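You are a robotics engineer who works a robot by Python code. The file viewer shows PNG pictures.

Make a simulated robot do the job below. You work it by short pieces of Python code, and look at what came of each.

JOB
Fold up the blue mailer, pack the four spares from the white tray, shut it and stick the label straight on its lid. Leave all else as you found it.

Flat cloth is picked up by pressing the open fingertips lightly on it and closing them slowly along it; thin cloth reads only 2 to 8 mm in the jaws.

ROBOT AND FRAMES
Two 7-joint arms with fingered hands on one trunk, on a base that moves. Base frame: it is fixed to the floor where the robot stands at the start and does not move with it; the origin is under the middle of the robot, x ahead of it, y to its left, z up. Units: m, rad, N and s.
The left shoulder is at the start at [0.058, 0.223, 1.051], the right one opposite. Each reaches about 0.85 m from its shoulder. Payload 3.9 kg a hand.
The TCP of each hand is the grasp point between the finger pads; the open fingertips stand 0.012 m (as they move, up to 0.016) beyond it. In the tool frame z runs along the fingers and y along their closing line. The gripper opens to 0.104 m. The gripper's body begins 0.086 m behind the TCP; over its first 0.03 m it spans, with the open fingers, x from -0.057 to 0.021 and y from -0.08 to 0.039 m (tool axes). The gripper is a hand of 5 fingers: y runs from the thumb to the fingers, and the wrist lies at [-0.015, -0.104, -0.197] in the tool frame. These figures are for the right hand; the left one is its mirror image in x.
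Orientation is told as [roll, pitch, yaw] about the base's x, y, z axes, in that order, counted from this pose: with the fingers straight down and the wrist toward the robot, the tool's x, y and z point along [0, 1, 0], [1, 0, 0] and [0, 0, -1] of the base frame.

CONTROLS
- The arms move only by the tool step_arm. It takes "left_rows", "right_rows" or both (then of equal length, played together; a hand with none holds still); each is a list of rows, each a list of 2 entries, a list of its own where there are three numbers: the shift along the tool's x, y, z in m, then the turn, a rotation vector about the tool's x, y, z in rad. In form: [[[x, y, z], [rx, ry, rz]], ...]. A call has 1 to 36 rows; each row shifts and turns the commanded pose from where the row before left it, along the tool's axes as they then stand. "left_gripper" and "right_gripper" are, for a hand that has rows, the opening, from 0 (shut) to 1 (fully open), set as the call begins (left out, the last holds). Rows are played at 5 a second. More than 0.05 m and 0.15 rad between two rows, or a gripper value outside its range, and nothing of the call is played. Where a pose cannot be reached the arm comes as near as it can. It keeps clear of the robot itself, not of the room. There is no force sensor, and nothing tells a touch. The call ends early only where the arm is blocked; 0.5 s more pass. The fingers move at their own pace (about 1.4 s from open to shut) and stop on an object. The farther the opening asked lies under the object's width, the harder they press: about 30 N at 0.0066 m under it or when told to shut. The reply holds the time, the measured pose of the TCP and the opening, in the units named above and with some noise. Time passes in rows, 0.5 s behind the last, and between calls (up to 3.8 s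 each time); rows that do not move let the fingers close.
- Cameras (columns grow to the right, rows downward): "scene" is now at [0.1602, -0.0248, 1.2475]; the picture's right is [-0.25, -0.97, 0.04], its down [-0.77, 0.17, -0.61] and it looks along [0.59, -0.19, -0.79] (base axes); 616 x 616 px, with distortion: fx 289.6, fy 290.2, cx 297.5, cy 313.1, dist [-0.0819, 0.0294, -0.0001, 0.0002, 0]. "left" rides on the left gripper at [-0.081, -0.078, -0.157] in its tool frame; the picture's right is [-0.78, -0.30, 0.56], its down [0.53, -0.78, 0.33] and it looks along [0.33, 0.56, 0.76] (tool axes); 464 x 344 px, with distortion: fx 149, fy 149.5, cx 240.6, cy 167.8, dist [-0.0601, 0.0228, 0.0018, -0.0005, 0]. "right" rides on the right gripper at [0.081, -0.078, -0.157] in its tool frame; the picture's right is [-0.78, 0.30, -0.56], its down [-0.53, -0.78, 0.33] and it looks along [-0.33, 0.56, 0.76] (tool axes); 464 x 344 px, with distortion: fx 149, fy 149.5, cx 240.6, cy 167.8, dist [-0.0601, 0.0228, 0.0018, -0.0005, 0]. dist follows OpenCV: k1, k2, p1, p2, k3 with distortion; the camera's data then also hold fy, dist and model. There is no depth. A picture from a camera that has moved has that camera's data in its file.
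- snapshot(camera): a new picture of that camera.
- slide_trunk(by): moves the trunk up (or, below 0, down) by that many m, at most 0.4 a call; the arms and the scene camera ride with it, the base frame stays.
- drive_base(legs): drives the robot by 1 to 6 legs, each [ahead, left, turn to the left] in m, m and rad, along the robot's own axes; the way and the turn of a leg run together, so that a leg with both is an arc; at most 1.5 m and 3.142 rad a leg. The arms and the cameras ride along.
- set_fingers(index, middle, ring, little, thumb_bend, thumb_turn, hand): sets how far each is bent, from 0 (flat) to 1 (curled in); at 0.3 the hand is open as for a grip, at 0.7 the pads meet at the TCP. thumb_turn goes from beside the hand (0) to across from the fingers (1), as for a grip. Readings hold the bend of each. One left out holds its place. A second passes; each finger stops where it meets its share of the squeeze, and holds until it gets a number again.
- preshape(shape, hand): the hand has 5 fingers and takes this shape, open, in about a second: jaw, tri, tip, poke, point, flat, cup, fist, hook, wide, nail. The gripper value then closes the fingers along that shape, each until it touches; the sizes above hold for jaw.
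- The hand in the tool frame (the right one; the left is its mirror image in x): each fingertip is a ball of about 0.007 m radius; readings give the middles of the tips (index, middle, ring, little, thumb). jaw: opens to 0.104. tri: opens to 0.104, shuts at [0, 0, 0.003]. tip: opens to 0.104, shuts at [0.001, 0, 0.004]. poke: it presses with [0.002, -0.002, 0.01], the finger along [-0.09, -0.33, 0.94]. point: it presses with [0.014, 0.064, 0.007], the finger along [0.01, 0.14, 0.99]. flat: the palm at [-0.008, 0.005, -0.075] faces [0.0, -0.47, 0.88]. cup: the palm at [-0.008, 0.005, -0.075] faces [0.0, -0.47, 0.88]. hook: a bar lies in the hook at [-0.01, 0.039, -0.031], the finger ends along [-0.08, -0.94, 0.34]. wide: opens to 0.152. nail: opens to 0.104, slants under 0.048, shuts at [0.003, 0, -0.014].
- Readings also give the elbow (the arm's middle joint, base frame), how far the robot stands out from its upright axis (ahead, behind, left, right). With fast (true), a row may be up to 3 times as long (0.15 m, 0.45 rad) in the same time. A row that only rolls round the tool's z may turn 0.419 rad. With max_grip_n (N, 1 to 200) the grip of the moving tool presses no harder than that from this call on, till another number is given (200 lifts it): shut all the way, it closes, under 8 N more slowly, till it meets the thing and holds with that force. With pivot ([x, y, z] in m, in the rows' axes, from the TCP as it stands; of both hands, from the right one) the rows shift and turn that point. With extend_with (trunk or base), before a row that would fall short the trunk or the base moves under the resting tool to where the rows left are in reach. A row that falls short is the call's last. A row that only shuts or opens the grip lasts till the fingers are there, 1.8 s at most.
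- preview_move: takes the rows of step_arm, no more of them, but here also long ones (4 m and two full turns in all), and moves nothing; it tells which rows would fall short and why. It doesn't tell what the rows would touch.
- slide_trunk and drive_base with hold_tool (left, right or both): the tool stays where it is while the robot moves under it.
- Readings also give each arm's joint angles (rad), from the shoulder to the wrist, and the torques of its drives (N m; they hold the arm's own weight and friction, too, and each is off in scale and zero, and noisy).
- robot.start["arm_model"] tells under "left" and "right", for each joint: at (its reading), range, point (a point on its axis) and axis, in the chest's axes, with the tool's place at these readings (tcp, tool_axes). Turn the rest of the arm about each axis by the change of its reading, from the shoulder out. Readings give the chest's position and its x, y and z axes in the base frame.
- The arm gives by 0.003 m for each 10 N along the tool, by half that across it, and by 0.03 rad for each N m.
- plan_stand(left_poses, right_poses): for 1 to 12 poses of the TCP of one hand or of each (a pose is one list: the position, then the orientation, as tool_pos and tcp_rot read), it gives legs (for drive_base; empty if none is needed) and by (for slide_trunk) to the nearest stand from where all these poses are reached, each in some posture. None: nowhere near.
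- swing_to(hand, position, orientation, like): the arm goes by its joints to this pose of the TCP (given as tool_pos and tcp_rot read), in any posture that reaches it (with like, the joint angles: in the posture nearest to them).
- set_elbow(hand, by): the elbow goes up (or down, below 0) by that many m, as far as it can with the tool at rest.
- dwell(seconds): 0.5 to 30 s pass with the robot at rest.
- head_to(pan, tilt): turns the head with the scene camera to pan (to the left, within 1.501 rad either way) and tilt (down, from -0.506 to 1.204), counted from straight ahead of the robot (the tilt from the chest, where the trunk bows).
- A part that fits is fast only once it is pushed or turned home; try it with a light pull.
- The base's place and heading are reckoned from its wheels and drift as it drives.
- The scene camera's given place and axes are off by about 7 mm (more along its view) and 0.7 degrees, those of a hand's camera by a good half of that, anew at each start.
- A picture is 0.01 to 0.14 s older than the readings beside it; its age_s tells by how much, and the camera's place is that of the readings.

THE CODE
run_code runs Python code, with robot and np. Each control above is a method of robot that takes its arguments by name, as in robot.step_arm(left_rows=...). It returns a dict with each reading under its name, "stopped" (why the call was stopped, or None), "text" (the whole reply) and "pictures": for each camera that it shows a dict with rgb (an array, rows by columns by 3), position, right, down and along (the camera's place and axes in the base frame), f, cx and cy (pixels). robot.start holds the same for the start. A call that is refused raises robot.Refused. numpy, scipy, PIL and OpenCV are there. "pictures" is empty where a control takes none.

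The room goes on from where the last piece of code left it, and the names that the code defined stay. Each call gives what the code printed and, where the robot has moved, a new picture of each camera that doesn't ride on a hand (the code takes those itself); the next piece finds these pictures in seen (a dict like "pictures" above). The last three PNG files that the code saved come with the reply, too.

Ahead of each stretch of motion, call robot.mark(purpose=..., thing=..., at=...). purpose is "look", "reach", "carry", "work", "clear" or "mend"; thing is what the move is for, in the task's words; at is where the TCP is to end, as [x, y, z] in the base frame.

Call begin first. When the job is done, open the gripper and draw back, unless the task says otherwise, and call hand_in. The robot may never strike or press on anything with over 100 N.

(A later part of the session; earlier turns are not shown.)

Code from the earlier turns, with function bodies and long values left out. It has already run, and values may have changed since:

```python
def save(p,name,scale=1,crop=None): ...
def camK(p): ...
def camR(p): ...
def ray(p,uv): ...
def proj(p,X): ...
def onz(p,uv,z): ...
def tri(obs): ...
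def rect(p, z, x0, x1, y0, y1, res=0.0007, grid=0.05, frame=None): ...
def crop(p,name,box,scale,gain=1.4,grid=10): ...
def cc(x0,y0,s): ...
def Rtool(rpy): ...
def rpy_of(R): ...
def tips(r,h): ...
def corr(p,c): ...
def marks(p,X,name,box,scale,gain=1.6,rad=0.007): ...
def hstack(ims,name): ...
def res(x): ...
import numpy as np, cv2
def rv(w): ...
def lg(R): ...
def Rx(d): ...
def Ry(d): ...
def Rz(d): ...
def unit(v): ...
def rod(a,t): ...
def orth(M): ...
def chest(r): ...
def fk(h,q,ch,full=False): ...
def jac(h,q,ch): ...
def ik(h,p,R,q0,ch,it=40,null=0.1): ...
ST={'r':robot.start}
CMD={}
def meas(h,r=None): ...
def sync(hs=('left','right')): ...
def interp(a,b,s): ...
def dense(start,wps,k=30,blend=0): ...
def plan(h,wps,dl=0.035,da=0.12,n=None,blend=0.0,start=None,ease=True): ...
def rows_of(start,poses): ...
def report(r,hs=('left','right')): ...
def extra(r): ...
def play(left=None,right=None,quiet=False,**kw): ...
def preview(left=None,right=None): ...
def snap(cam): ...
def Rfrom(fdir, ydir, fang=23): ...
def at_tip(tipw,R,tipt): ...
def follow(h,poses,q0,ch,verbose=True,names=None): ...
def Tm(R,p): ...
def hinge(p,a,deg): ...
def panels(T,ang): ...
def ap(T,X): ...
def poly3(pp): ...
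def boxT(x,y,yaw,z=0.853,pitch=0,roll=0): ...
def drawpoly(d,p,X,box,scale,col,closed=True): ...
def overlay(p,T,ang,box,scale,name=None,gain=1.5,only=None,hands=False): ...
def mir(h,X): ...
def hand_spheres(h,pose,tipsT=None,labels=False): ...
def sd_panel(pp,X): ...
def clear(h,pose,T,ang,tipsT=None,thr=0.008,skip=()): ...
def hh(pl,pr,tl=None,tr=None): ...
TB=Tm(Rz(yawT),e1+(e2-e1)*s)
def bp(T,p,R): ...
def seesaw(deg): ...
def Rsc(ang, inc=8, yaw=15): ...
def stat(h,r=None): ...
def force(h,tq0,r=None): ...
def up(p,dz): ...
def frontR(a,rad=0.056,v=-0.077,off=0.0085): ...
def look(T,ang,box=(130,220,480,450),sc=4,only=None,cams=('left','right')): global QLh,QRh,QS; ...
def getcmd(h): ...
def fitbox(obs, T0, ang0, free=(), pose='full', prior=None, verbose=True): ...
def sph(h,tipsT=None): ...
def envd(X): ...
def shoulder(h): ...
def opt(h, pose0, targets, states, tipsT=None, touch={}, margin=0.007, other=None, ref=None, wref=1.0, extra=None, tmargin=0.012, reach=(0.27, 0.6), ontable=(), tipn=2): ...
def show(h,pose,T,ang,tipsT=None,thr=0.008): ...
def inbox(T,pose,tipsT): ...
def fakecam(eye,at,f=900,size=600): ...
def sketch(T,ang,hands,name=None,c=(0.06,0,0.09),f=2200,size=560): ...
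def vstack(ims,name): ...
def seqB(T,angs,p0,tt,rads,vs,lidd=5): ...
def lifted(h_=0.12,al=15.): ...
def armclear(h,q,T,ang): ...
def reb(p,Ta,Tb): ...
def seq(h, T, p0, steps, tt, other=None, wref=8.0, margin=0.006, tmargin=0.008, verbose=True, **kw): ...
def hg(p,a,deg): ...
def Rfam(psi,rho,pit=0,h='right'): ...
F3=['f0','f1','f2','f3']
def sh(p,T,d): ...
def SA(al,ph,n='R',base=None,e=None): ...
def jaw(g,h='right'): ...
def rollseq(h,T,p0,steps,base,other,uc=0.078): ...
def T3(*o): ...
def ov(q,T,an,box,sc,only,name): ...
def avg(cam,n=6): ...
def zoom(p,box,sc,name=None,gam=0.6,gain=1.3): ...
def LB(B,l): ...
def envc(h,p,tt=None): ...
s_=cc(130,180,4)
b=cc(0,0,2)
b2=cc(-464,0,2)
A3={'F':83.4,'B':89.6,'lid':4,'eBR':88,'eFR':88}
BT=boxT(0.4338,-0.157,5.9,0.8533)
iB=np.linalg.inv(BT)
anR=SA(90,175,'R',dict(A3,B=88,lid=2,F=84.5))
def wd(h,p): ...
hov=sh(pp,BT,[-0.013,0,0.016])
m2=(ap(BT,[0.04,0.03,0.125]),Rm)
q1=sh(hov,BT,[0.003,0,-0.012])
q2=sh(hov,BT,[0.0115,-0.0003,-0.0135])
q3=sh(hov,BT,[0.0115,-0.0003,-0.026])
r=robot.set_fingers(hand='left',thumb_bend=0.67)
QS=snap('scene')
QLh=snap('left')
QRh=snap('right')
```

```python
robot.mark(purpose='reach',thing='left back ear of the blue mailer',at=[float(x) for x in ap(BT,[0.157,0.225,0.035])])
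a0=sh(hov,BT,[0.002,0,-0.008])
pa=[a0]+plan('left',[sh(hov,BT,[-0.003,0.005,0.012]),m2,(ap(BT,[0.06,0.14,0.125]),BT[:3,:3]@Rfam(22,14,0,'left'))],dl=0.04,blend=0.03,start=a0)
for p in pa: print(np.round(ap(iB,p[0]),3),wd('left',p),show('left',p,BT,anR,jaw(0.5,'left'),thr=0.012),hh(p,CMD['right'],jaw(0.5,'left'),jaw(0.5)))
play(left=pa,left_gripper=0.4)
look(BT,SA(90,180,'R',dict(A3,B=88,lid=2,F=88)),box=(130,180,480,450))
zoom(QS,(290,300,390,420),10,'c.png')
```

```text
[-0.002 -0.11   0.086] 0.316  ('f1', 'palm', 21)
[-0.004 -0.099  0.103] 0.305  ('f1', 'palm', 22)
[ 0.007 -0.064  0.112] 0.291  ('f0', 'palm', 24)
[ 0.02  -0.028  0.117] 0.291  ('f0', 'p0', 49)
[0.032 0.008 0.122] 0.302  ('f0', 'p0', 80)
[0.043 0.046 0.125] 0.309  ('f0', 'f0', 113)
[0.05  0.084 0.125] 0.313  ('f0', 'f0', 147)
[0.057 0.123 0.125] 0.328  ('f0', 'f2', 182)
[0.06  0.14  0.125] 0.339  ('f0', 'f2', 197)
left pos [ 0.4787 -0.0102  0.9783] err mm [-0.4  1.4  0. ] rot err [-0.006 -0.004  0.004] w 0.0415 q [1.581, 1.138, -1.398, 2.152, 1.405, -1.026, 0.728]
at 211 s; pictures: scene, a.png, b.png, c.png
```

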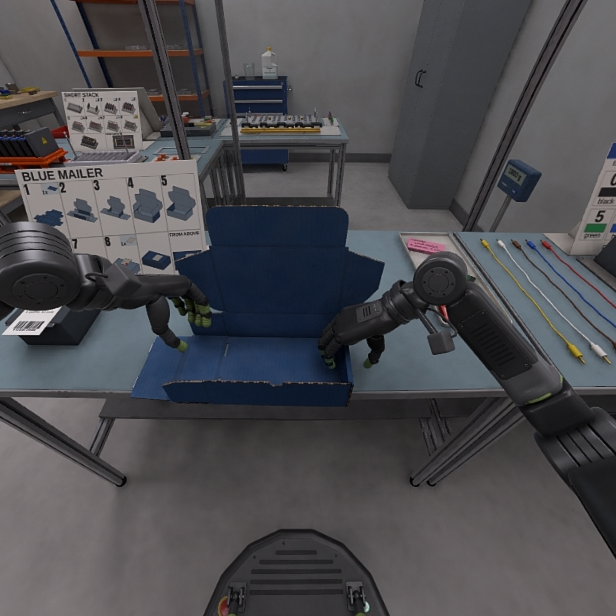

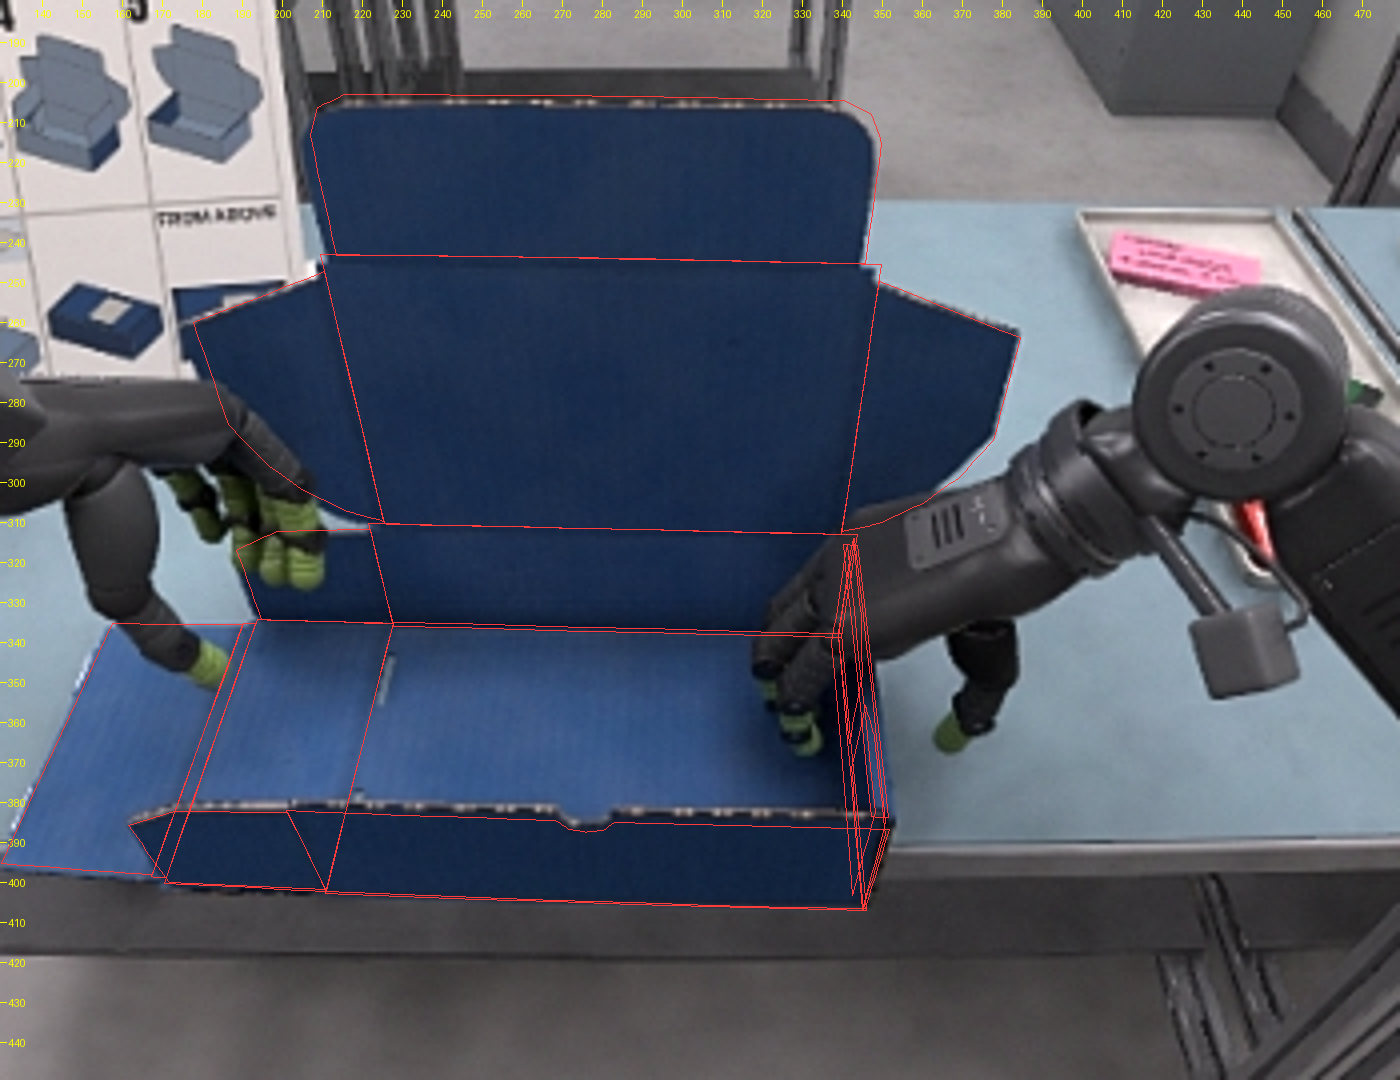

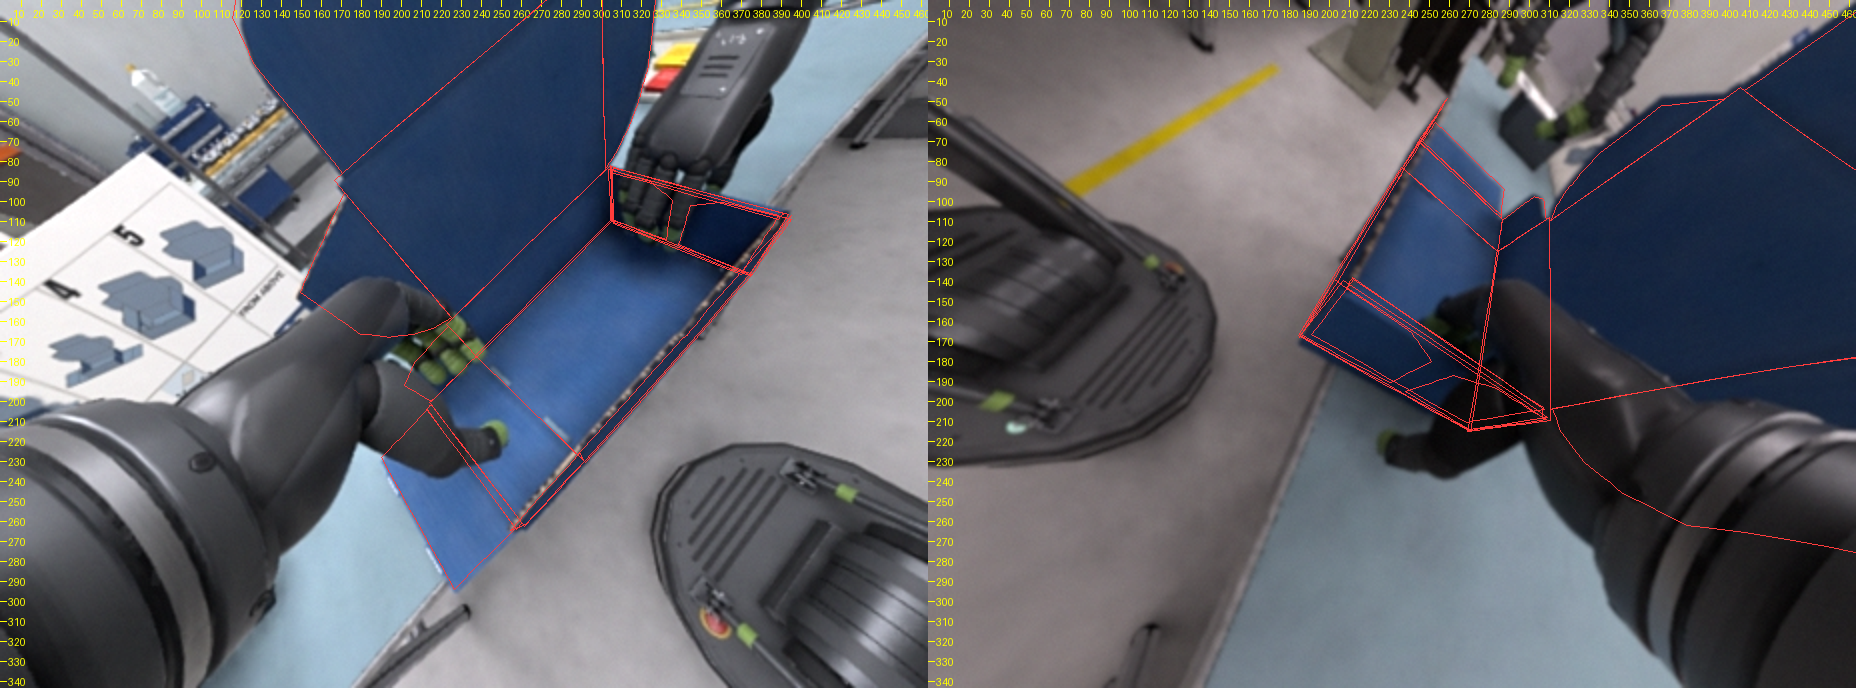

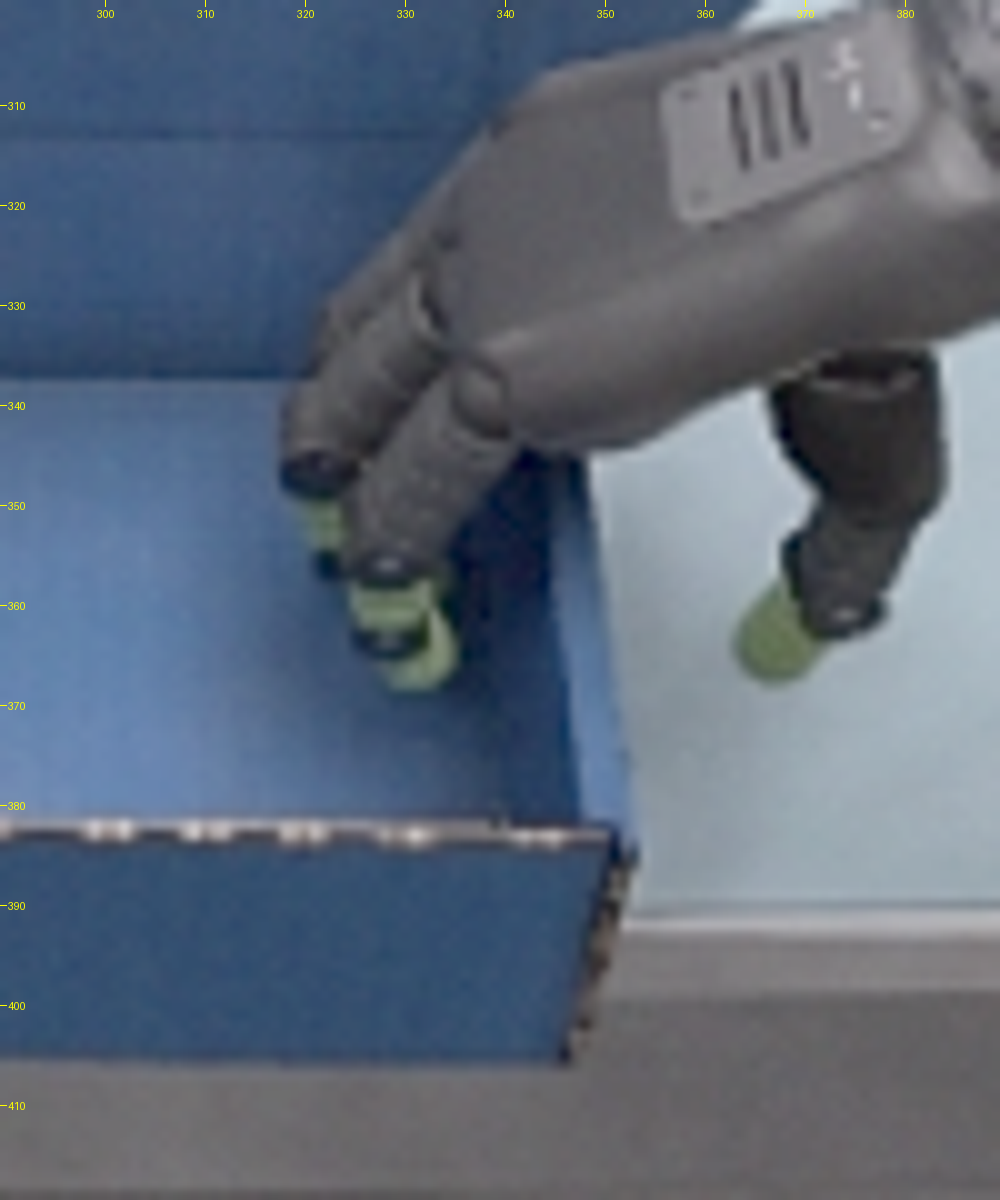

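```python
A4={'F':91,'B':88.5,'lid':1,'eBR':90,'eFR':90,'sR':90,'bR':90,'iR':90}
c=cc(290,300,10)
obs=[(QS,'iL',(0.153,0.2775),s_(109,624)),(QS,'iL',(0.007,0.2775),s_(2,866)),(QS,'dR',(0.356,-0.1765),s_(1019,334)),(QS,'eBL',(0.215,0.1945),s_(236,551)),
(QS,'F',(-0.0735,-0.1215),c(612,835)),(QS,'lid',(0.39,-0.1135),s_(876,267)),(QLh,'iL',(0.153,0.2775),b(383,458)),(QLh,'iL',(0.007,0.2775),b(457,593)),(QS,'eFL',(-0.055,0.1945),s_(129,822)),(QS,'F',(0,-0.1215),c(560,1060)),(QS,'F',(-0.0645,0.0),s_(584,824)),(QLh,'B',(0.236,-0.1215),b(610,168)),(QS,'B',(0.236,0.1215),s_(370,526))]
T1,a1=fitbox(obs,boxT(0.4338,-0.157,5.9,0.8533),A4,free=('B','F','lid'),pose='plane')
BT=T1;iB=np.linalg.inv(BT);A4=dict(a1)
ttRo=jaw(1,'right')
for v in (-0.02,-0.03,-0.04,-0.05):
  for pit in (-4,-12):
    p=bp(BT,*at_tip([0.086,v,0.007],Rfam(90,0,pit,'right'),ttRo[1]))
    print(v,pit,np.round(inbox(BT,p,ttRo)[[0,1,4]],3).tolist(),show('right',p,BT,A4,ttRo,thr=0.012),wd('right',p))
```

```text
pos [ 0.4343 -0.1568  0.8533] rpy [0.  0.  6.3] {'B': np.float64(88.8), 'F': np.float64(91.4), 'lid': np.float64(1.5)} res [ 0.1  0.4 -0.5  0.1 -0.5  0.9 -0.6  0.4  0.7  0.6  0.6 -0.6 -0.9  0.8 -0.9 -0.8  0.4 -0.3  0.2  0.5  0.7 -0.3 -0.3 -1.  -1.1 -0.1]
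-0.02 -4 [[0.069, -0.02, 0.008], [0.086, -0.02, 0.007], [0.075, -0.138, 0.017]] base:f1 0 eFR:t -3 eBR:t 5 sR:tb -12 bR:tb -11 iR:tb -8 table:f1 2 0.436
-0.02 -12 [[0.069, -0.02, 0.008], [0.086, -0.02, 0.007], [0.075, -0.135, 0.033]] base:f1 0 eFR:t -3 eBR:t 4 sR:t -10 bR:t -10 iR:t -8 table:f1 2 0.442
-0.03 -4 [[0.069, -0.03, 0.008], [0.086, -0.03, 0.007], [0.075, -0.148, 0.017]] base:f1 0 eFR:t 6 eBR:t 10 sR:tb -4 bR:tb -4 iR:tb 2 table:f1 2 0.434
-0.03 -12 [[0.069, -0.03, 0.008], [0.086, -0.03, 0.007], [0.075, -0.145, 0.033]] base:f1 0 eFR:t 5 eBR:t 10 sR:t -4 bR:t -5 iR:t 2 table:f1 2 0.439
-0.04 -4 [[0.069, -0.04, 0.008], [0.086, -0.04, 0.007], [0.075, -0.158, 0.017]] base:f1 0 sR:tb 6 bR:tb 5 iR:tb 10 table:f1 2 0.433
-0.04 -12 [[0.069, -0.04, 0.008], [0.086, -0.04, 0.007], [0.075, -0.155, 0.033]] base:f1 0 sR:tb 4 bR:tb 4 iR:tb 8 table:f1 2 0.436
-0.05 -4 [[0.069, -0.05, 0.008], [0.086, -0.05, 0.007], [0.075, -0.168, 0.017]] base:f1 0 table:f1 2 0.431
-0.05 -12 [[0.069, -0.05, 0.008], [0.086, -0.05, 0.007], [0.075, -0.165, 0.033]] base:f1 0 sR:tb 11 bR:tb 11 table:f1 2 0.434
at 211 s; pictures: none, as the robot has not moved
```

```python
ttL=jaw(1,'left')
def EA(base,**k):
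    d=dict(base);d.update(k);return d
ref=Rfam(58,42,0,'left')
def earsteps(T,base,angs,app=False):
    st=[]
    if app: st.append((EA(base,eBL=0),'eBL',(0.162+0.036,0.1215+0.05,-0.024),1,{},ref))
    for a_ in angs: st.append((EA(base,eBL=a_),'eBL',(0.162+0.036,0.1215+0.05,-0.0095),1,{'eBL':F3}))
    return st
e0=seq('left',BT,(CMD['left'][0],BT[:3,:3]@ref),earsteps(BT,A4,[0,20,40,60,80,100,122],True),ttL,wref=10)
print([np.round(ap(iB,p[0]),3) for p in e0],[wd('left',p) for p in e0])
print(inbox(BT,e0[0],ttL))
```

```text
{'B': np.float64(88.78161185249822), 'lid': np.float64(1.4528587114808542), 'eBL': 0} 0.3 [ 0.198  0.171 -0.024] rpy [-44.   2. -56.] eBL:f0 6
{'B': np.float64(88.78161185249822), 'lid': np.float64(1.4528587114808542), 'eBL': 0} 16.7 [ 0.198  0.171 -0.009] rpy [-47.   8. -58.] eBL:f0 -8
{'B': np.float64(88.78161185249822), 'lid': np.float64(1.4528587114808542), 'eBL': 20} 6.3 [ 0.198  0.172 -0.009] rpy [-49.   8. -62.] eBL:f0 -6
{'B': np.float64(88.78161185249822), 'lid': np.float64(1.4528587114808542), 'eBL': 40} 4.3 [ 0.198  0.172 -0.009] rpy [-48.   8. -62.] eBL:f0 -5
{'B': np.float64(88.78161185249822), 'lid': np.float64(1.4528587114808542), 'eBL': 60} 5.0 [ 0.198  0.172 -0.009] rpy [-47.   9. -59.] eBL:f0 -6
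{'B': np.float64(88.78161185249822), 'lid': np.float64(1.4528587114808542), 'eBL': 80} 7.5 [ 0.198  0.172 -0.009] rpy [-46.  11. -52.] eBL:f0 -6
{'B': np.float64(88.78161185249822), 'lid': np.float64(1.4528587114808542), 'eBL': 100} 1.9 [ 0.198  0.171 -0.01 ] rpy [-49.   4. -57.] eBL:f0 -4
{'B': np.float64(88.78161185249822), 'lid': np.float64(1.4528587114808542), 'eBL': 122} 0.1 [ 0.198  0.172 -0.01 ] rpy [-50.   2. -55.] B:f3 7 eBL:f0 -0 dL:palm 6
[array([0.146, 0.217, 0.048]), array([0.135, 0.217, 0.055]), array([0.121, 0.219, 0.056]), array([0.105, 0.213, 0.056]), array([0.089, 0.199, 0.058]), array([0.074, 0.179, 0.059]), array([0.075, 0.168, 0.052]), array([0.077, 0.148, 0.05 ])] [0.6, 0.6, 0.6, 0.584, 0.555, 0.517, 0.534, 0.526]
[[0.1741 0.1648 0.0486]
 [0.1834 0.1715 0.036 ]
 [0.1962 0.1793 0.027 ]
 [0.2145 0.1951 0.0302]
 [0.1122 0.2654 0.0487]]
at 211 s; pictures: none, as the robot has not moved
```

```python
ref=Rfam(56,42,0,'left')
def earsteps(T,base,angs,app=False):
    st=[]
    if app: st.append((EA(base,eBL=0),'eBL',(0.162+0.046,0.1215+0.048,-0.019),0,{'eBL':F3},ref))
    for a_ in angs: st.append((EA(base,eBL=a_),'eBL',(0.162+0.046,0.1215+0.048,-0.0095),0,{'eBL':F3}))
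    return st
e0=seq('left',BT,(CMD['left'][0],BT[:3,:3]@ref),earsteps(BT,A4,[0,20,40,60,80,100,122],True),ttL,wref=14)
print([np.round(ap(iB,p[0]),3) for p in e0],[wd('left',p) for p in e0])
pre=sh(e0[0],BT,[0.0,0.048,0.004])
mid=(ap(BT,[0.095,0.255,0.10]),interp(CMD['left'],pre,0.7)[1])
pull=sh(e0[1],BT,[-0.028,0.002,0])
pA=plan('left',[mid,pre,e0[0]],dl=0.036,blend=0.025)
for p in pA: print(np.round(ap(iB,p[0]),3),wd('left',p),show('left',p,BT,A4,ttL,thr=0.012),round(envc('left',p,ttL),3))
pB=plan('left',[pull],dl=0.014,start=e0[0])
hr=bp(BT,*at_tip([0.086,-0.046,0.007],Rfam(90,0,-4,'right'),ttRo[1]))
pR=plan('right',[up(hr,0.007)],n=6)
for p in pR: print(np.round(ap(iB,p[0]),3),show('right',p,BT,A4,ttRo,thr=0.012))
preview(left=pA+pB,right=pR+[pR[-1]]*(len(pA+pB)-6));
```

```text
{'B': np.float64(88.78161185249822), 'lid': np.float64(1.4528587114808542), 'eBL': 0} 0.0 [ 0.208  0.169 -0.019] rpy [-42.   0. -56.] 
{'B': np.float64(88.78161185249822), 'lid': np.float64(1.4528587114808542), 'eBL': 0} 0.0 [ 0.208  0.17  -0.009] rpy [-42.   0. -56.] eBL:f0 0
{'B': np.float64(88.78161185249822), 'lid': np.float64(1.4528587114808542), 'eBL': 20} 0.0 [ 0.208  0.169 -0.01 ] rpy [-42.   0. -56.] eBL:f0 0
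{'B': np.float64(88.78161185249822), 'lid': np.float64(1.4528587114808542), 'eBL': 40} 0.0 [ 0.208  0.169 -0.01 ] rpy [-42.   0. -56.] eBL:f0 0
{'B': np.float64(88.78161185249822), 'lid': np.float64(1.4528587114808542), 'eBL': 60} 0.0 [ 0.208  0.169 -0.009] rpy [-42.   0. -56.] eBL:f0 0
{'B': np.float64(88.78161185249822), 'lid': np.float64(1.4528587114808542), 'eBL': 80} 0.0 [ 0.208  0.17  -0.01 ] rpy [-42.   0. -56.] eBL:f0 0
{'B': np.float64(88.78161185249822), 'lid': np.float64(1.4528587114808542), 'eBL': 100} 0.0 [ 0.208  0.17  -0.01 ] rpy [-42.   0. -56.] eBL:f0 0
{'B': np.float64(88.78161185249822), 'lid': np.float64(1.4528587114808542), 'eBL': 122} 0.2 [ 0.208  0.169 -0.01 ] rpy [-42.  -0. -54.] B:f3 6 eBL:f0 0 dL:palm 6
[array([0.151, 0.222, 0.044]), array([0.141, 0.222, 0.045]), array([0.124, 0.222, 0.045]), array([0.109, 0.216, 0.045]), array([0.096, 0.205, 0.046]), array([0.088, 0.19 , 0.046]), array([0.085, 0.174, 0.046]), array([0.086, 0.154, 0.045])] [0.6, 0.591, 0.575, 0.559, 0.543, 0.53, 0.523, 0.514]
[0.065 0.153 0.122] 0.355  0.108
[0.072 0.178 0.117] 0.389  0.1
[0.079 0.202 0.111] 0.426  0.092
[0.087 0.227 0.106] 0.465  0.085
[0.096 0.25  0.099] 0.506  0.076
[0.118 0.261 0.079] 0.554  0.055
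[0.142 0.265 0.056] 0.6  0.032
[0.151 0.237 0.046] 0.605 eBL:f0 10 0.019
[0.151 0.222 0.044] 0.6 eBL:f0 10 0.02
[ 0.074 -0.127  0.032] 
[ 0.074 -0.122  0.03 ] 
[ 0.075 -0.117  0.027] 
[ 0.075 -0.112  0.025] base:f1 12
[ 0.075 -0.107  0.023] base:f1 8 table:f1 10
[ 0.075 -0.105  0.022] base:f1 7 table:f1 9
every row is in reach
left fingertips at the last pose, as now bent (base frame): [[0.535, 0.053, 0.899], [0.544, 0.061, 0.888], [0.556, 0.07, 0.88], [0.571, 0.081, 0.879], [0.502, 0.099, 0.896]]
right fingertips at the last pose, as now bent (base frame): [[0.511, -0.22, 0.869], [0.528, -0.218, 0.869], [0.543, -0.216, 0.872], [0.558, -0.212, 0.885], [0.524, -0.287, 0.874]]
at 211 s; pictures: scene
```

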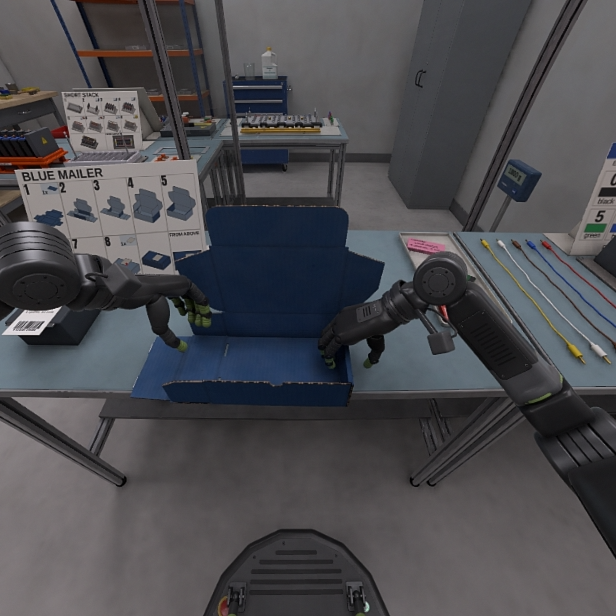

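```python
robot.mark(purpose='work',thing='left back ear of the blue mailer',at=[float(x) for x in e0[-1][0]])
play(left=pA+pB,right=pR+[pR[-1]]*(len(pA+pB)-6),left_gripper=1.0,right_gripper=1.0)
stat('left');stat('right')
look(BT,EA(A4,eBL=30),box=(110,180,460,450))
```

```text
left pos [0.5224 0.0784 0.8978] err mm [ 0.1  0.1 -0. ] rot err [-0.001  0.001  0.006] w 0.0986 q [1.321, 0.84, -1.318, 1.049, 2.32, -1.487, -0.644]
right pos [ 0.5203 -0.2529  0.8735] err mm [-0.  -0.4 -1.9] rot err [ 0.001  0.001 -0.002] w 0.1035 q [0.916, 0.497, -0.745, 1.777, 1.325, -1.566, -0.592]
left err [ 0.1  0.1 -0. ] tips z [0.8926 0.8814 0.8727 0.876  0.8895] bend [0.3, 0.3, 0.3, 0.31, 0.34, 0.97] tq [14.85, 2.84, 6.88, 0.98, 0.98, -0.26, -0.07]
right err [-0.  -0.4 -1.9] tips z [0.8594 0.8596 0.8623 0.8804 0.8692] bend [0.3, 0.3, 0.3, 0.32, 0.33, 0.97] tq [14.7, 1.39, 5.36, 3.25, 0.37, 0.55, -0.02]
at 215 s; pictures: scene, a.png, b.png
```

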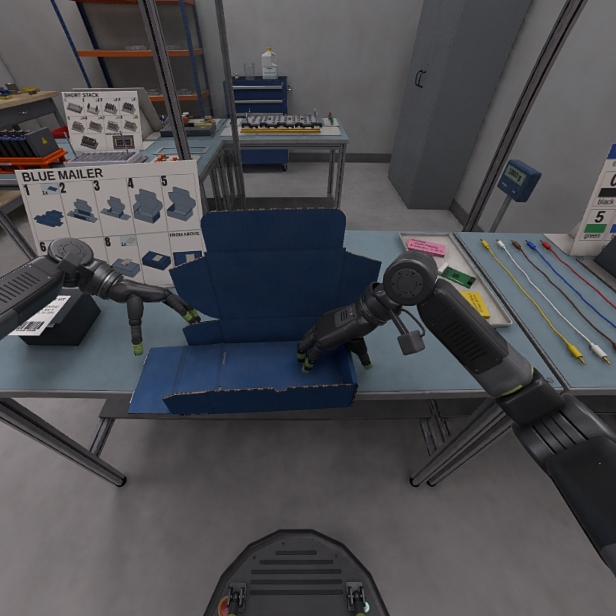

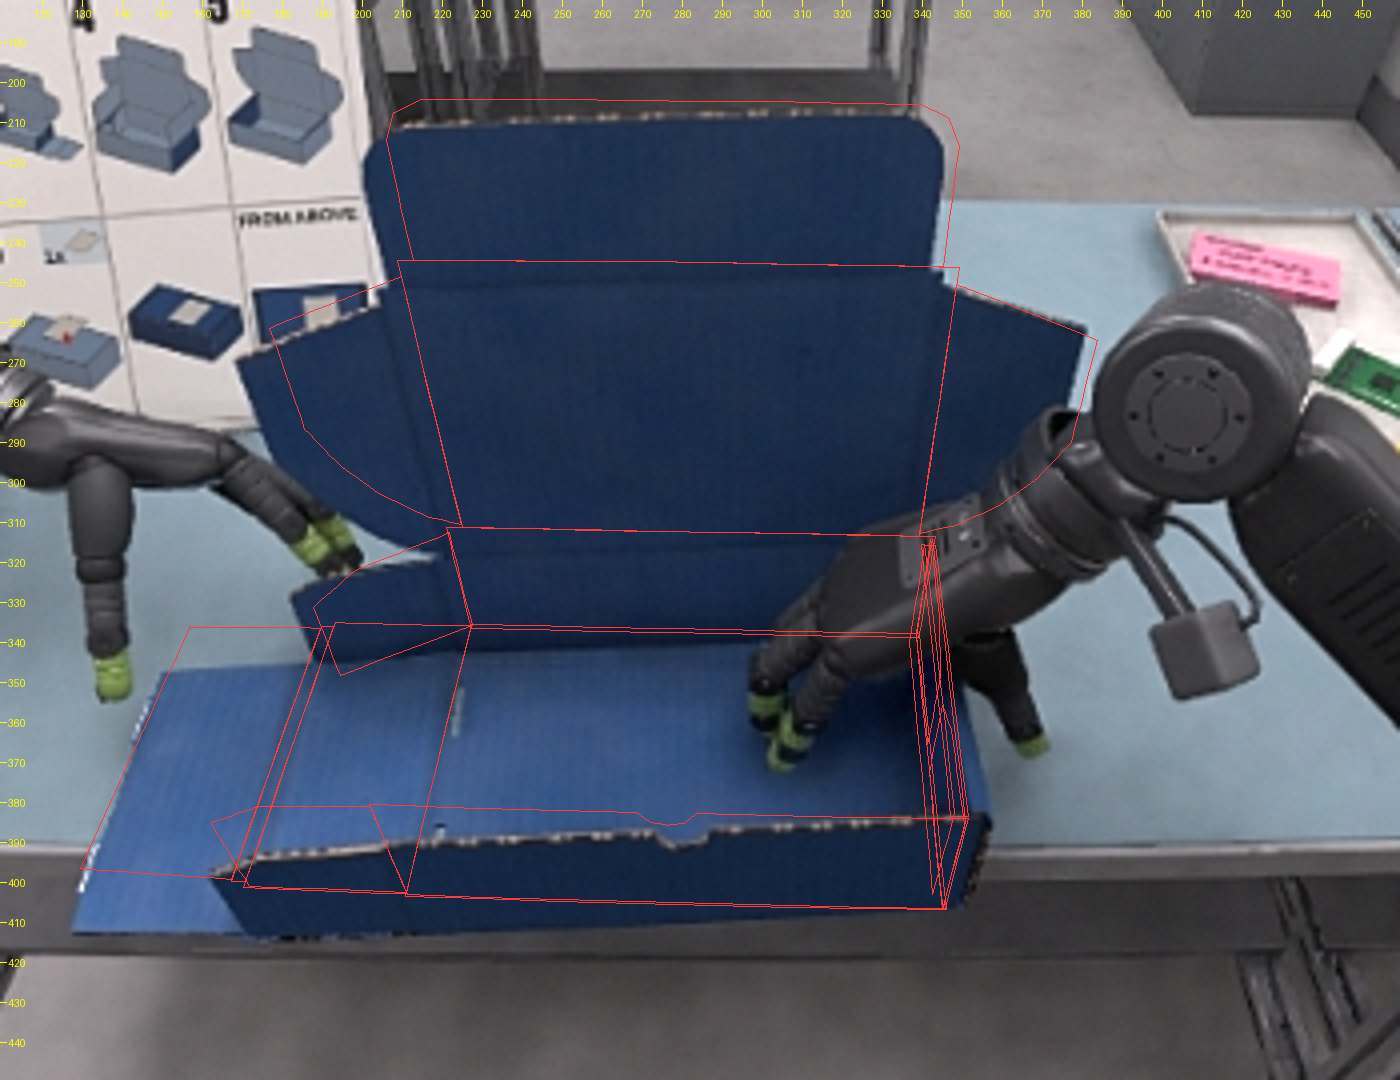

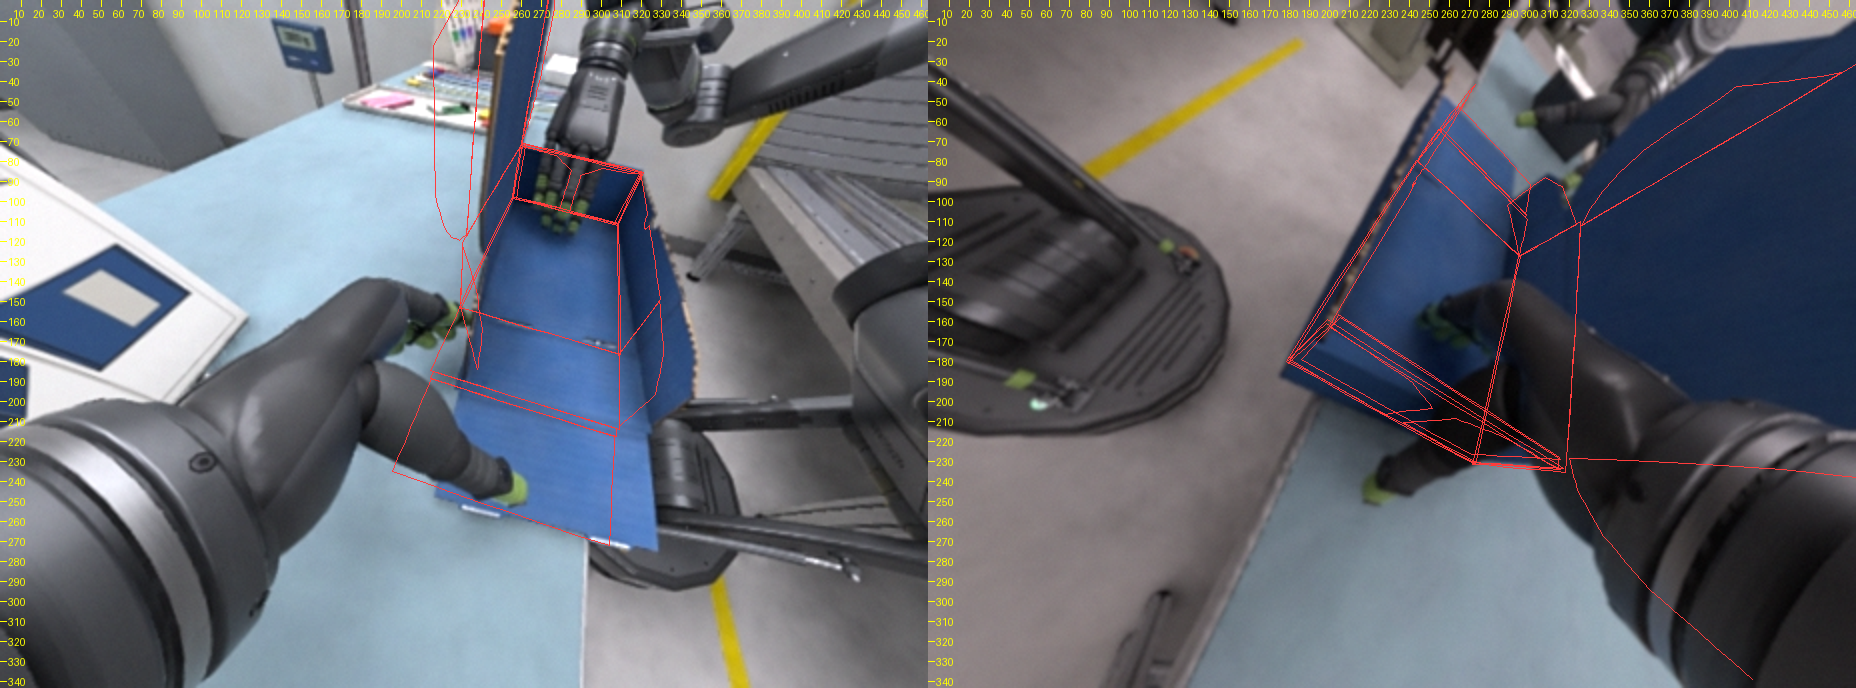

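```python
s_=cc(110,180,4)
obs=[(QS,'iL',(0.153,0.2775),s_(162,673)),(QS,'iL',(0.007,0.2775),s_(72,933)),(QS,'dR',(0.356,-0.1765),s_(1088,328)),(QS,'dL',(0.356,0.1765),s_(235,362)),(QS,'eBL',(0.215,0.1945),s_(289,596)),
(QS,'F',(-0.0735,-0.1215),s_(985,818)),(QS,'lid',(0.39,-0.1135),s_(945,270)),(QLh,'iL',(0.153,0.2775),b(434,495)),(QLh,'iL',(0.007,0.2775),b(657,551)),(QS,'eFL',(-0.055,0.1945),s_(210,876)),(QS,'F',(-0.0645,0.0),s_(683,845)),(QRh,'sR',(0.001,-0.1215),b2(1281,375))]
T1,a1=fitbox(obs,BT,EA(A4,eBL=5),free=('B','F','lid','eBL'),pose='plane')
BT=T1;iB=np.linalg.inv(BT);A4=dict(a1)
overlay(QS,BT,A4,(110,180,460,450),4,'a.png')
print(inbox(BT,meas('left'),ttL)[0],inbox(BT,meas('right'),ttRo))
print(np.round(ap(np.linalg.inv(TB),ap(BT,[0.007,0.2775,0])),4))
e0=seq('left',BT,CMD['left'],earsteps(BT,A4,[25,50,75,100,124]),ttL,wref=14)
print([np.round(ap(iB,p[0]),3) for p in e0],[wd('left',p) for p in e0])
```

```text
pos [ 0.4261 -0.1651  0.8533] rpy [ 0.   0.  10.9] {'B': np.float64(89.0), 'F': np.float64(91.5), 'lid': np.float64(1.5), 'eBL': np.float64(2.9)} res [-0.1  0.  -0.8 -0.2 -1.5  1.6  1.3  0.1  0.1  0.  -0.1 -0.1  0.1 -0.3  0.4 -0.6  0.3 -1.5 -0.1  0.   0.2  0.1  1.3 -2.2]
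[0.1643 0.1665 0.0463] [[ 0.0748 -0.0451  0.0131]
 [ 0.0917 -0.0465  0.0121]
 [ 0.1088 -0.0467  0.016 ]
 [ 0.1236 -0.0496  0.0352]
 [ 0.0711 -0.1628  0.0223]]
[-0.0432  0.3004  0.0018]
{'B': np.float64(88.98883976119895), 'lid': np.float64(1.4598683980213616), 'eBL': 25} 0.0 [ 0.208  0.169 -0.01 ] rpy [-42.   0. -61.] eBL:f0 0
{'B': np.float64(88.98883976119895), 'lid': np.float64(1.4598683980213616), 'eBL': 50} 0.0 [ 0.208  0.17  -0.01 ] rpy [-42.   0. -61.] eBL:f0 0
{'B': np.float64(88.98883976119895), 'lid': np.float64(1.4598683980213616), 'eBL': 75} 0.0 [ 0.208  0.17  -0.009] rpy [-42.   0. -61.] eBL:f0 0
{'B': np.float64(88.98883976119895), 'lid': np.float64(1.4598683980213616), 'eBL': 100} 0.0 [ 0.208  0.17  -0.01 ] rpy [-42.   0. -61.] eBL:f0 0
{'B': np.float64(88.98883976119895), 'lid': np.float64(1.4598683980213616), 'eBL': 124} 2.2 [ 0.208  0.169 -0.01 ] rpy [-42.  -0. -52.] B:f3 6 eBL:f0 1 dL:palm 6
[array([0.124, 0.223, 0.045]), array([0.106, 0.213, 0.045]), array([0.093, 0.196, 0.045]), array([0.089, 0.176, 0.046]), array([0.086, 0.152, 0.045])] [0.552, 0.532, 0.515, 0.506, 0.478]
at 215 s; pictures: a.png
```

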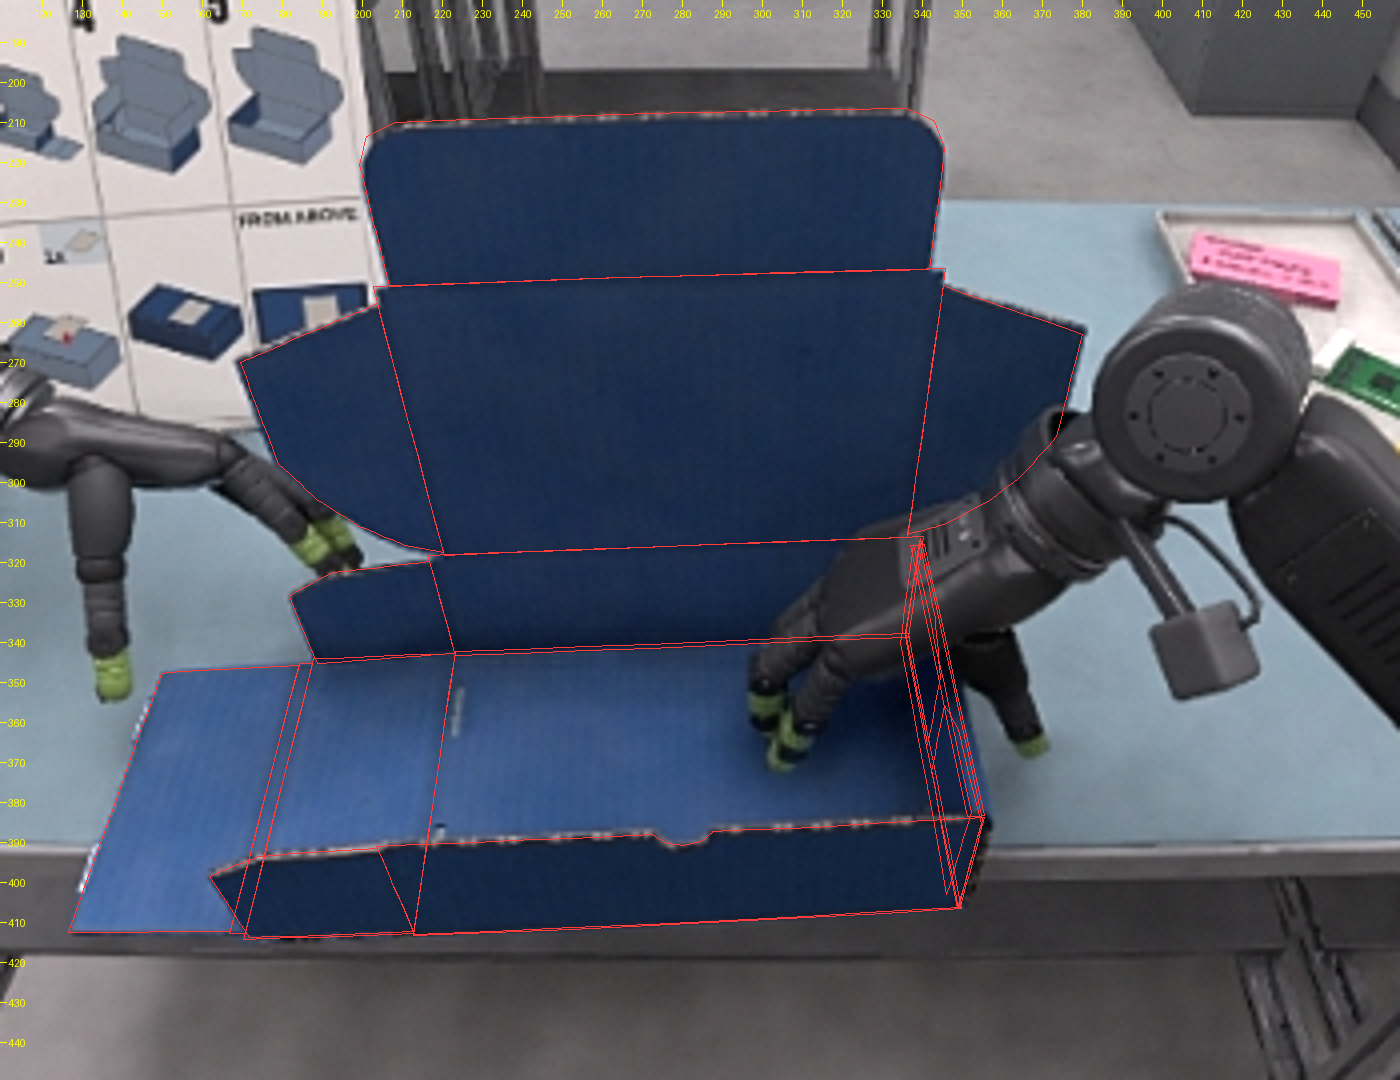

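```python
hr=bp(BT,*at_tip([0.091,-0.047,0.007],BT[:3,:3].T@CMD['right'][1],ttRo[1]))
othR=hand_spheres('right',hr,ttRo)
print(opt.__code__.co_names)
A5=EA(A4,eBL=82)
for gg in (1.0,0.7):
  tt=jaw(gg,'left')
  for ref2 in (Rfam(55,10,5,'left'),Rfam(70,12,10,'left')):
    st=[(EA(A5,eFL=0),'eFL',(-0.002-0.046,0.1215+0.05,-0.018),4,{'eFL':['t']},ref2)]
    for a_ in (0,25,50,75,100,124): st.append((EA(A5,eFL=a_),'eFL',(-0.002-0.046,0.1215+0.05,-0.0095),4,{'eFL':['t']}))
    print('g',gg)
    f0=seq('left',BT,(e0[-1][0],BT[:3,:3]@ref2),st,tt,wref=14,other=othR)
    print([np.round(ap(iB,p[0]),3) for p in f0],[wd('left',p) for p in f0],[hh(p,hr,tt,ttRo) for p in f0[-2:]])
```

```text
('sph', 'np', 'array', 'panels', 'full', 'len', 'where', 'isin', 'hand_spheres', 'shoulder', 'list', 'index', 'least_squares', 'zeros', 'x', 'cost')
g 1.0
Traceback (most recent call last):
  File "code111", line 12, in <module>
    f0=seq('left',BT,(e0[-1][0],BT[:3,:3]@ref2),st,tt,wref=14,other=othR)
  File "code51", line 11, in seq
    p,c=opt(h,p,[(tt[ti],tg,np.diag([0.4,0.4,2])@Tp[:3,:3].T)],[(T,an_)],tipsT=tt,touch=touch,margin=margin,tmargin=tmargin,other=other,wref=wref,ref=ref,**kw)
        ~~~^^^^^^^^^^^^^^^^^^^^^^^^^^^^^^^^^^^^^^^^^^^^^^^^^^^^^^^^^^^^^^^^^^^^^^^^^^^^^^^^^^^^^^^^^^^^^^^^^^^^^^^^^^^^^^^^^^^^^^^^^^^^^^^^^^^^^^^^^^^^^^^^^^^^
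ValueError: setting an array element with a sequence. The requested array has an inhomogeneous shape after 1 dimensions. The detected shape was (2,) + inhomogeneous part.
at 215 s; pictures: none, as the robot has not moved
```

```python
import dis,io
s=io.StringIO();dis.dis(opt,file=s,depth=0);L=s.getvalue().splitlines()
i=[k for k,l in enumerate(L) if 'other' in l];print('\n'.join(L[i[1]-2:i[1]+25]) if len(i)>1 else L[i[0]-2:i[0]+25])
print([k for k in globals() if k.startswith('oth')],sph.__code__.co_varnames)
```

```text
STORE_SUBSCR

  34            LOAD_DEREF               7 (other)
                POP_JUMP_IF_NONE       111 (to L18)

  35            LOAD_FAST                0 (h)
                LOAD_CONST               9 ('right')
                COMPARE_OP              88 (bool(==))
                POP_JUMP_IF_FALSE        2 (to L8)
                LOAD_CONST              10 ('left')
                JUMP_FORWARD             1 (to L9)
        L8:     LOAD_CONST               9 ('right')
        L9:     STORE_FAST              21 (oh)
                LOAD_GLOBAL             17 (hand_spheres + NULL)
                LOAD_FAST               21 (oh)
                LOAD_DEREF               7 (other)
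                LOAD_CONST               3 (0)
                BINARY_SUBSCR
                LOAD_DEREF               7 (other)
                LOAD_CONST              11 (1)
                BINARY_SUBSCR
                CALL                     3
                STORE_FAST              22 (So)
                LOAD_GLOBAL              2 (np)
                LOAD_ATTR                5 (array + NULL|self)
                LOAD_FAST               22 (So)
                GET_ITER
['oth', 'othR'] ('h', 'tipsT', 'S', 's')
at 215 s; pictures: none, as the robot has not moved
```

```python
othR=(hr,ttRo)
for gg in (1.0,0.7):
  tt=jaw(gg,'left')
  for ref2 in (Rfam(55,10,5,'left'),Rfam(70,12,10,'left')):
    st=[(EA(A5,eFL=0),'eFL',(-0.002-0.046,0.1215+0.05,-0.018),4,{'eFL':['t']},ref2)]
    for a_ in (0,25,50,75,100,124): st.append((EA(A5,eFL=a_),'eFL',(-0.002-0.046,0.1215+0.05,-0.0095),4,{'eFL':['t']}))
    print('g',gg)
    f0=seq('left',BT,(e0[-1][0],BT[:3,:3]@ref2),st,tt,wref=14,other=othR,verbose=False)
    for p,s in zip(f0,st): print(s[0]['eFL'],np.round(ap(iB,p[0]),3),np.degrees(rpy_of(BT[:3,:3].T@p[1])).round(),wd('left',p),hh(p,hr,tt,ttRo),show('left',p,BT,s[0],tt))
```

```text
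g 1.0
0 [0.019 0.124 0.054] [-10.  -5. -54.] 0.313 ('f0', 'f0', 115) eFL:t 4
0 [0.026 0.124 0.059] [ -3. -10. -55.] 0.293 ('f0', 'f0', 116) eFL:t -1
25 [0.048 0.123 0.061] [ -1. -13. -55.] 0.306 ('f0', 'f0', 116) eFL:t 0
50 [0.067 0.113 0.062] [ -1. -14. -55.] 0.322 ('f0', 'f2', 108) eFL:t 1
75 [0.08  0.096 0.063] [ -2. -15. -55.] 0.334 ('f0', 'f3', 90) eFL:t 1
100 [0.083 0.074 0.064] [ -2. -17. -56.] 0.338 ('f0', 'f3', 70) lid:f3 6 eFL:t 1
124 [0.079 0.054 0.065] [ -4. -18. -56.] 0.339 ('f0', 'f3', 52) eFL:t 1
g 1.0
0 [0.007 0.118 0.059] [-12. -10. -68.] 0.335 ('f1', 'f0', 113) eFL:t 4
0 [0.014 0.118 0.062] [ -4. -13. -69.] 0.315 ('f0', 'f0', 114) eFL:t -1
25 [0.035 0.117 0.063] [ -2. -15. -69.] 0.33 ('f0', 'f0', 108) eFL:t 0
50 [0.055 0.107 0.063] [ -2. -15. -69.] 0.347 ('f0', 'f0', 96) eFL:t 0
75 [0.068 0.09  0.063] [ -2. -15. -69.] 0.358 ('f0', 'f0', 80) eFL:t 0
100 [0.072 0.068 0.063] [ -2. -16. -69.] 0.362 ('f0', 'f0', 61) eFL:t 0
124 [0.068 0.048 0.064] [ -4. -17. -69.] 0.361 ('f0', 'p0', 42) eFL:t 1
g 0.7
0 [0.011 0.137 0.053] [-10.  -5. -54.] 0.306 ('f0', 'f0', 142) eFL:t 7
0 [0.019 0.137 0.055] [ -6.  -8. -54.] 0.296 ('f0', 'f0', 142) eFL:t -0
25 [0.04  0.135 0.057] [ -4. -10. -55.] 0.311 ('f0', 'f0', 137) eFL:t 0 eBL:f3 6
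50 [0.058 0.124 0.056] [ -4. -11. -56.] 0.329 ('f0', 'f0', 126) eFL:t 0 eBL:f3 6
75 [0.071 0.107 0.056] [ -4. -11. -56.] 0.34 ('f0', 'f0', 110) eFL:t 0
100 [0.076 0.085 0.056] [ -4. -11. -56.] 0.344 ('f0', 'f2', 90) eFL:t 0
124 [0.071 0.065 0.056] [ -4. -11. -56.] 0.342 ('f0', 'f0', 70) eFL:t 0
g 0.7
0 [0.004 0.133 0.056] [-13.  -9. -65.] 0.328 ('f0', 'f0', 143) F:f0 6 eFL:t 6
0 [0.012 0.134 0.058] [ -7. -12. -64.] 0.314 ('f0', 'f0', 141) eFL:t -0
25 [0.034 0.132 0.058] [ -7. -12. -64.] 0.336 ('f0', 'f0', 134) eFL:t 0
50 [0.053 0.122 0.057] [ -7. -12. -64.] 0.353 ('f0', 'f0', 122) eFL:t 0
75 [0.066 0.104 0.057] [ -7. -12. -64.] 0.364 ('f0', 'f0', 105) eFL:t 0
100 [0.07  0.083 0.057] [ -7. -12. -64.] 0.367 ('f0', 'f0', 84) eFL:t 0
124 [0.066 0.062 0.057] [ -7. -12. -64.] 0.362 ('f0', 'f0', 64) eFL:t 0
at 215 s; pictures: none, as the robot has not moved
```

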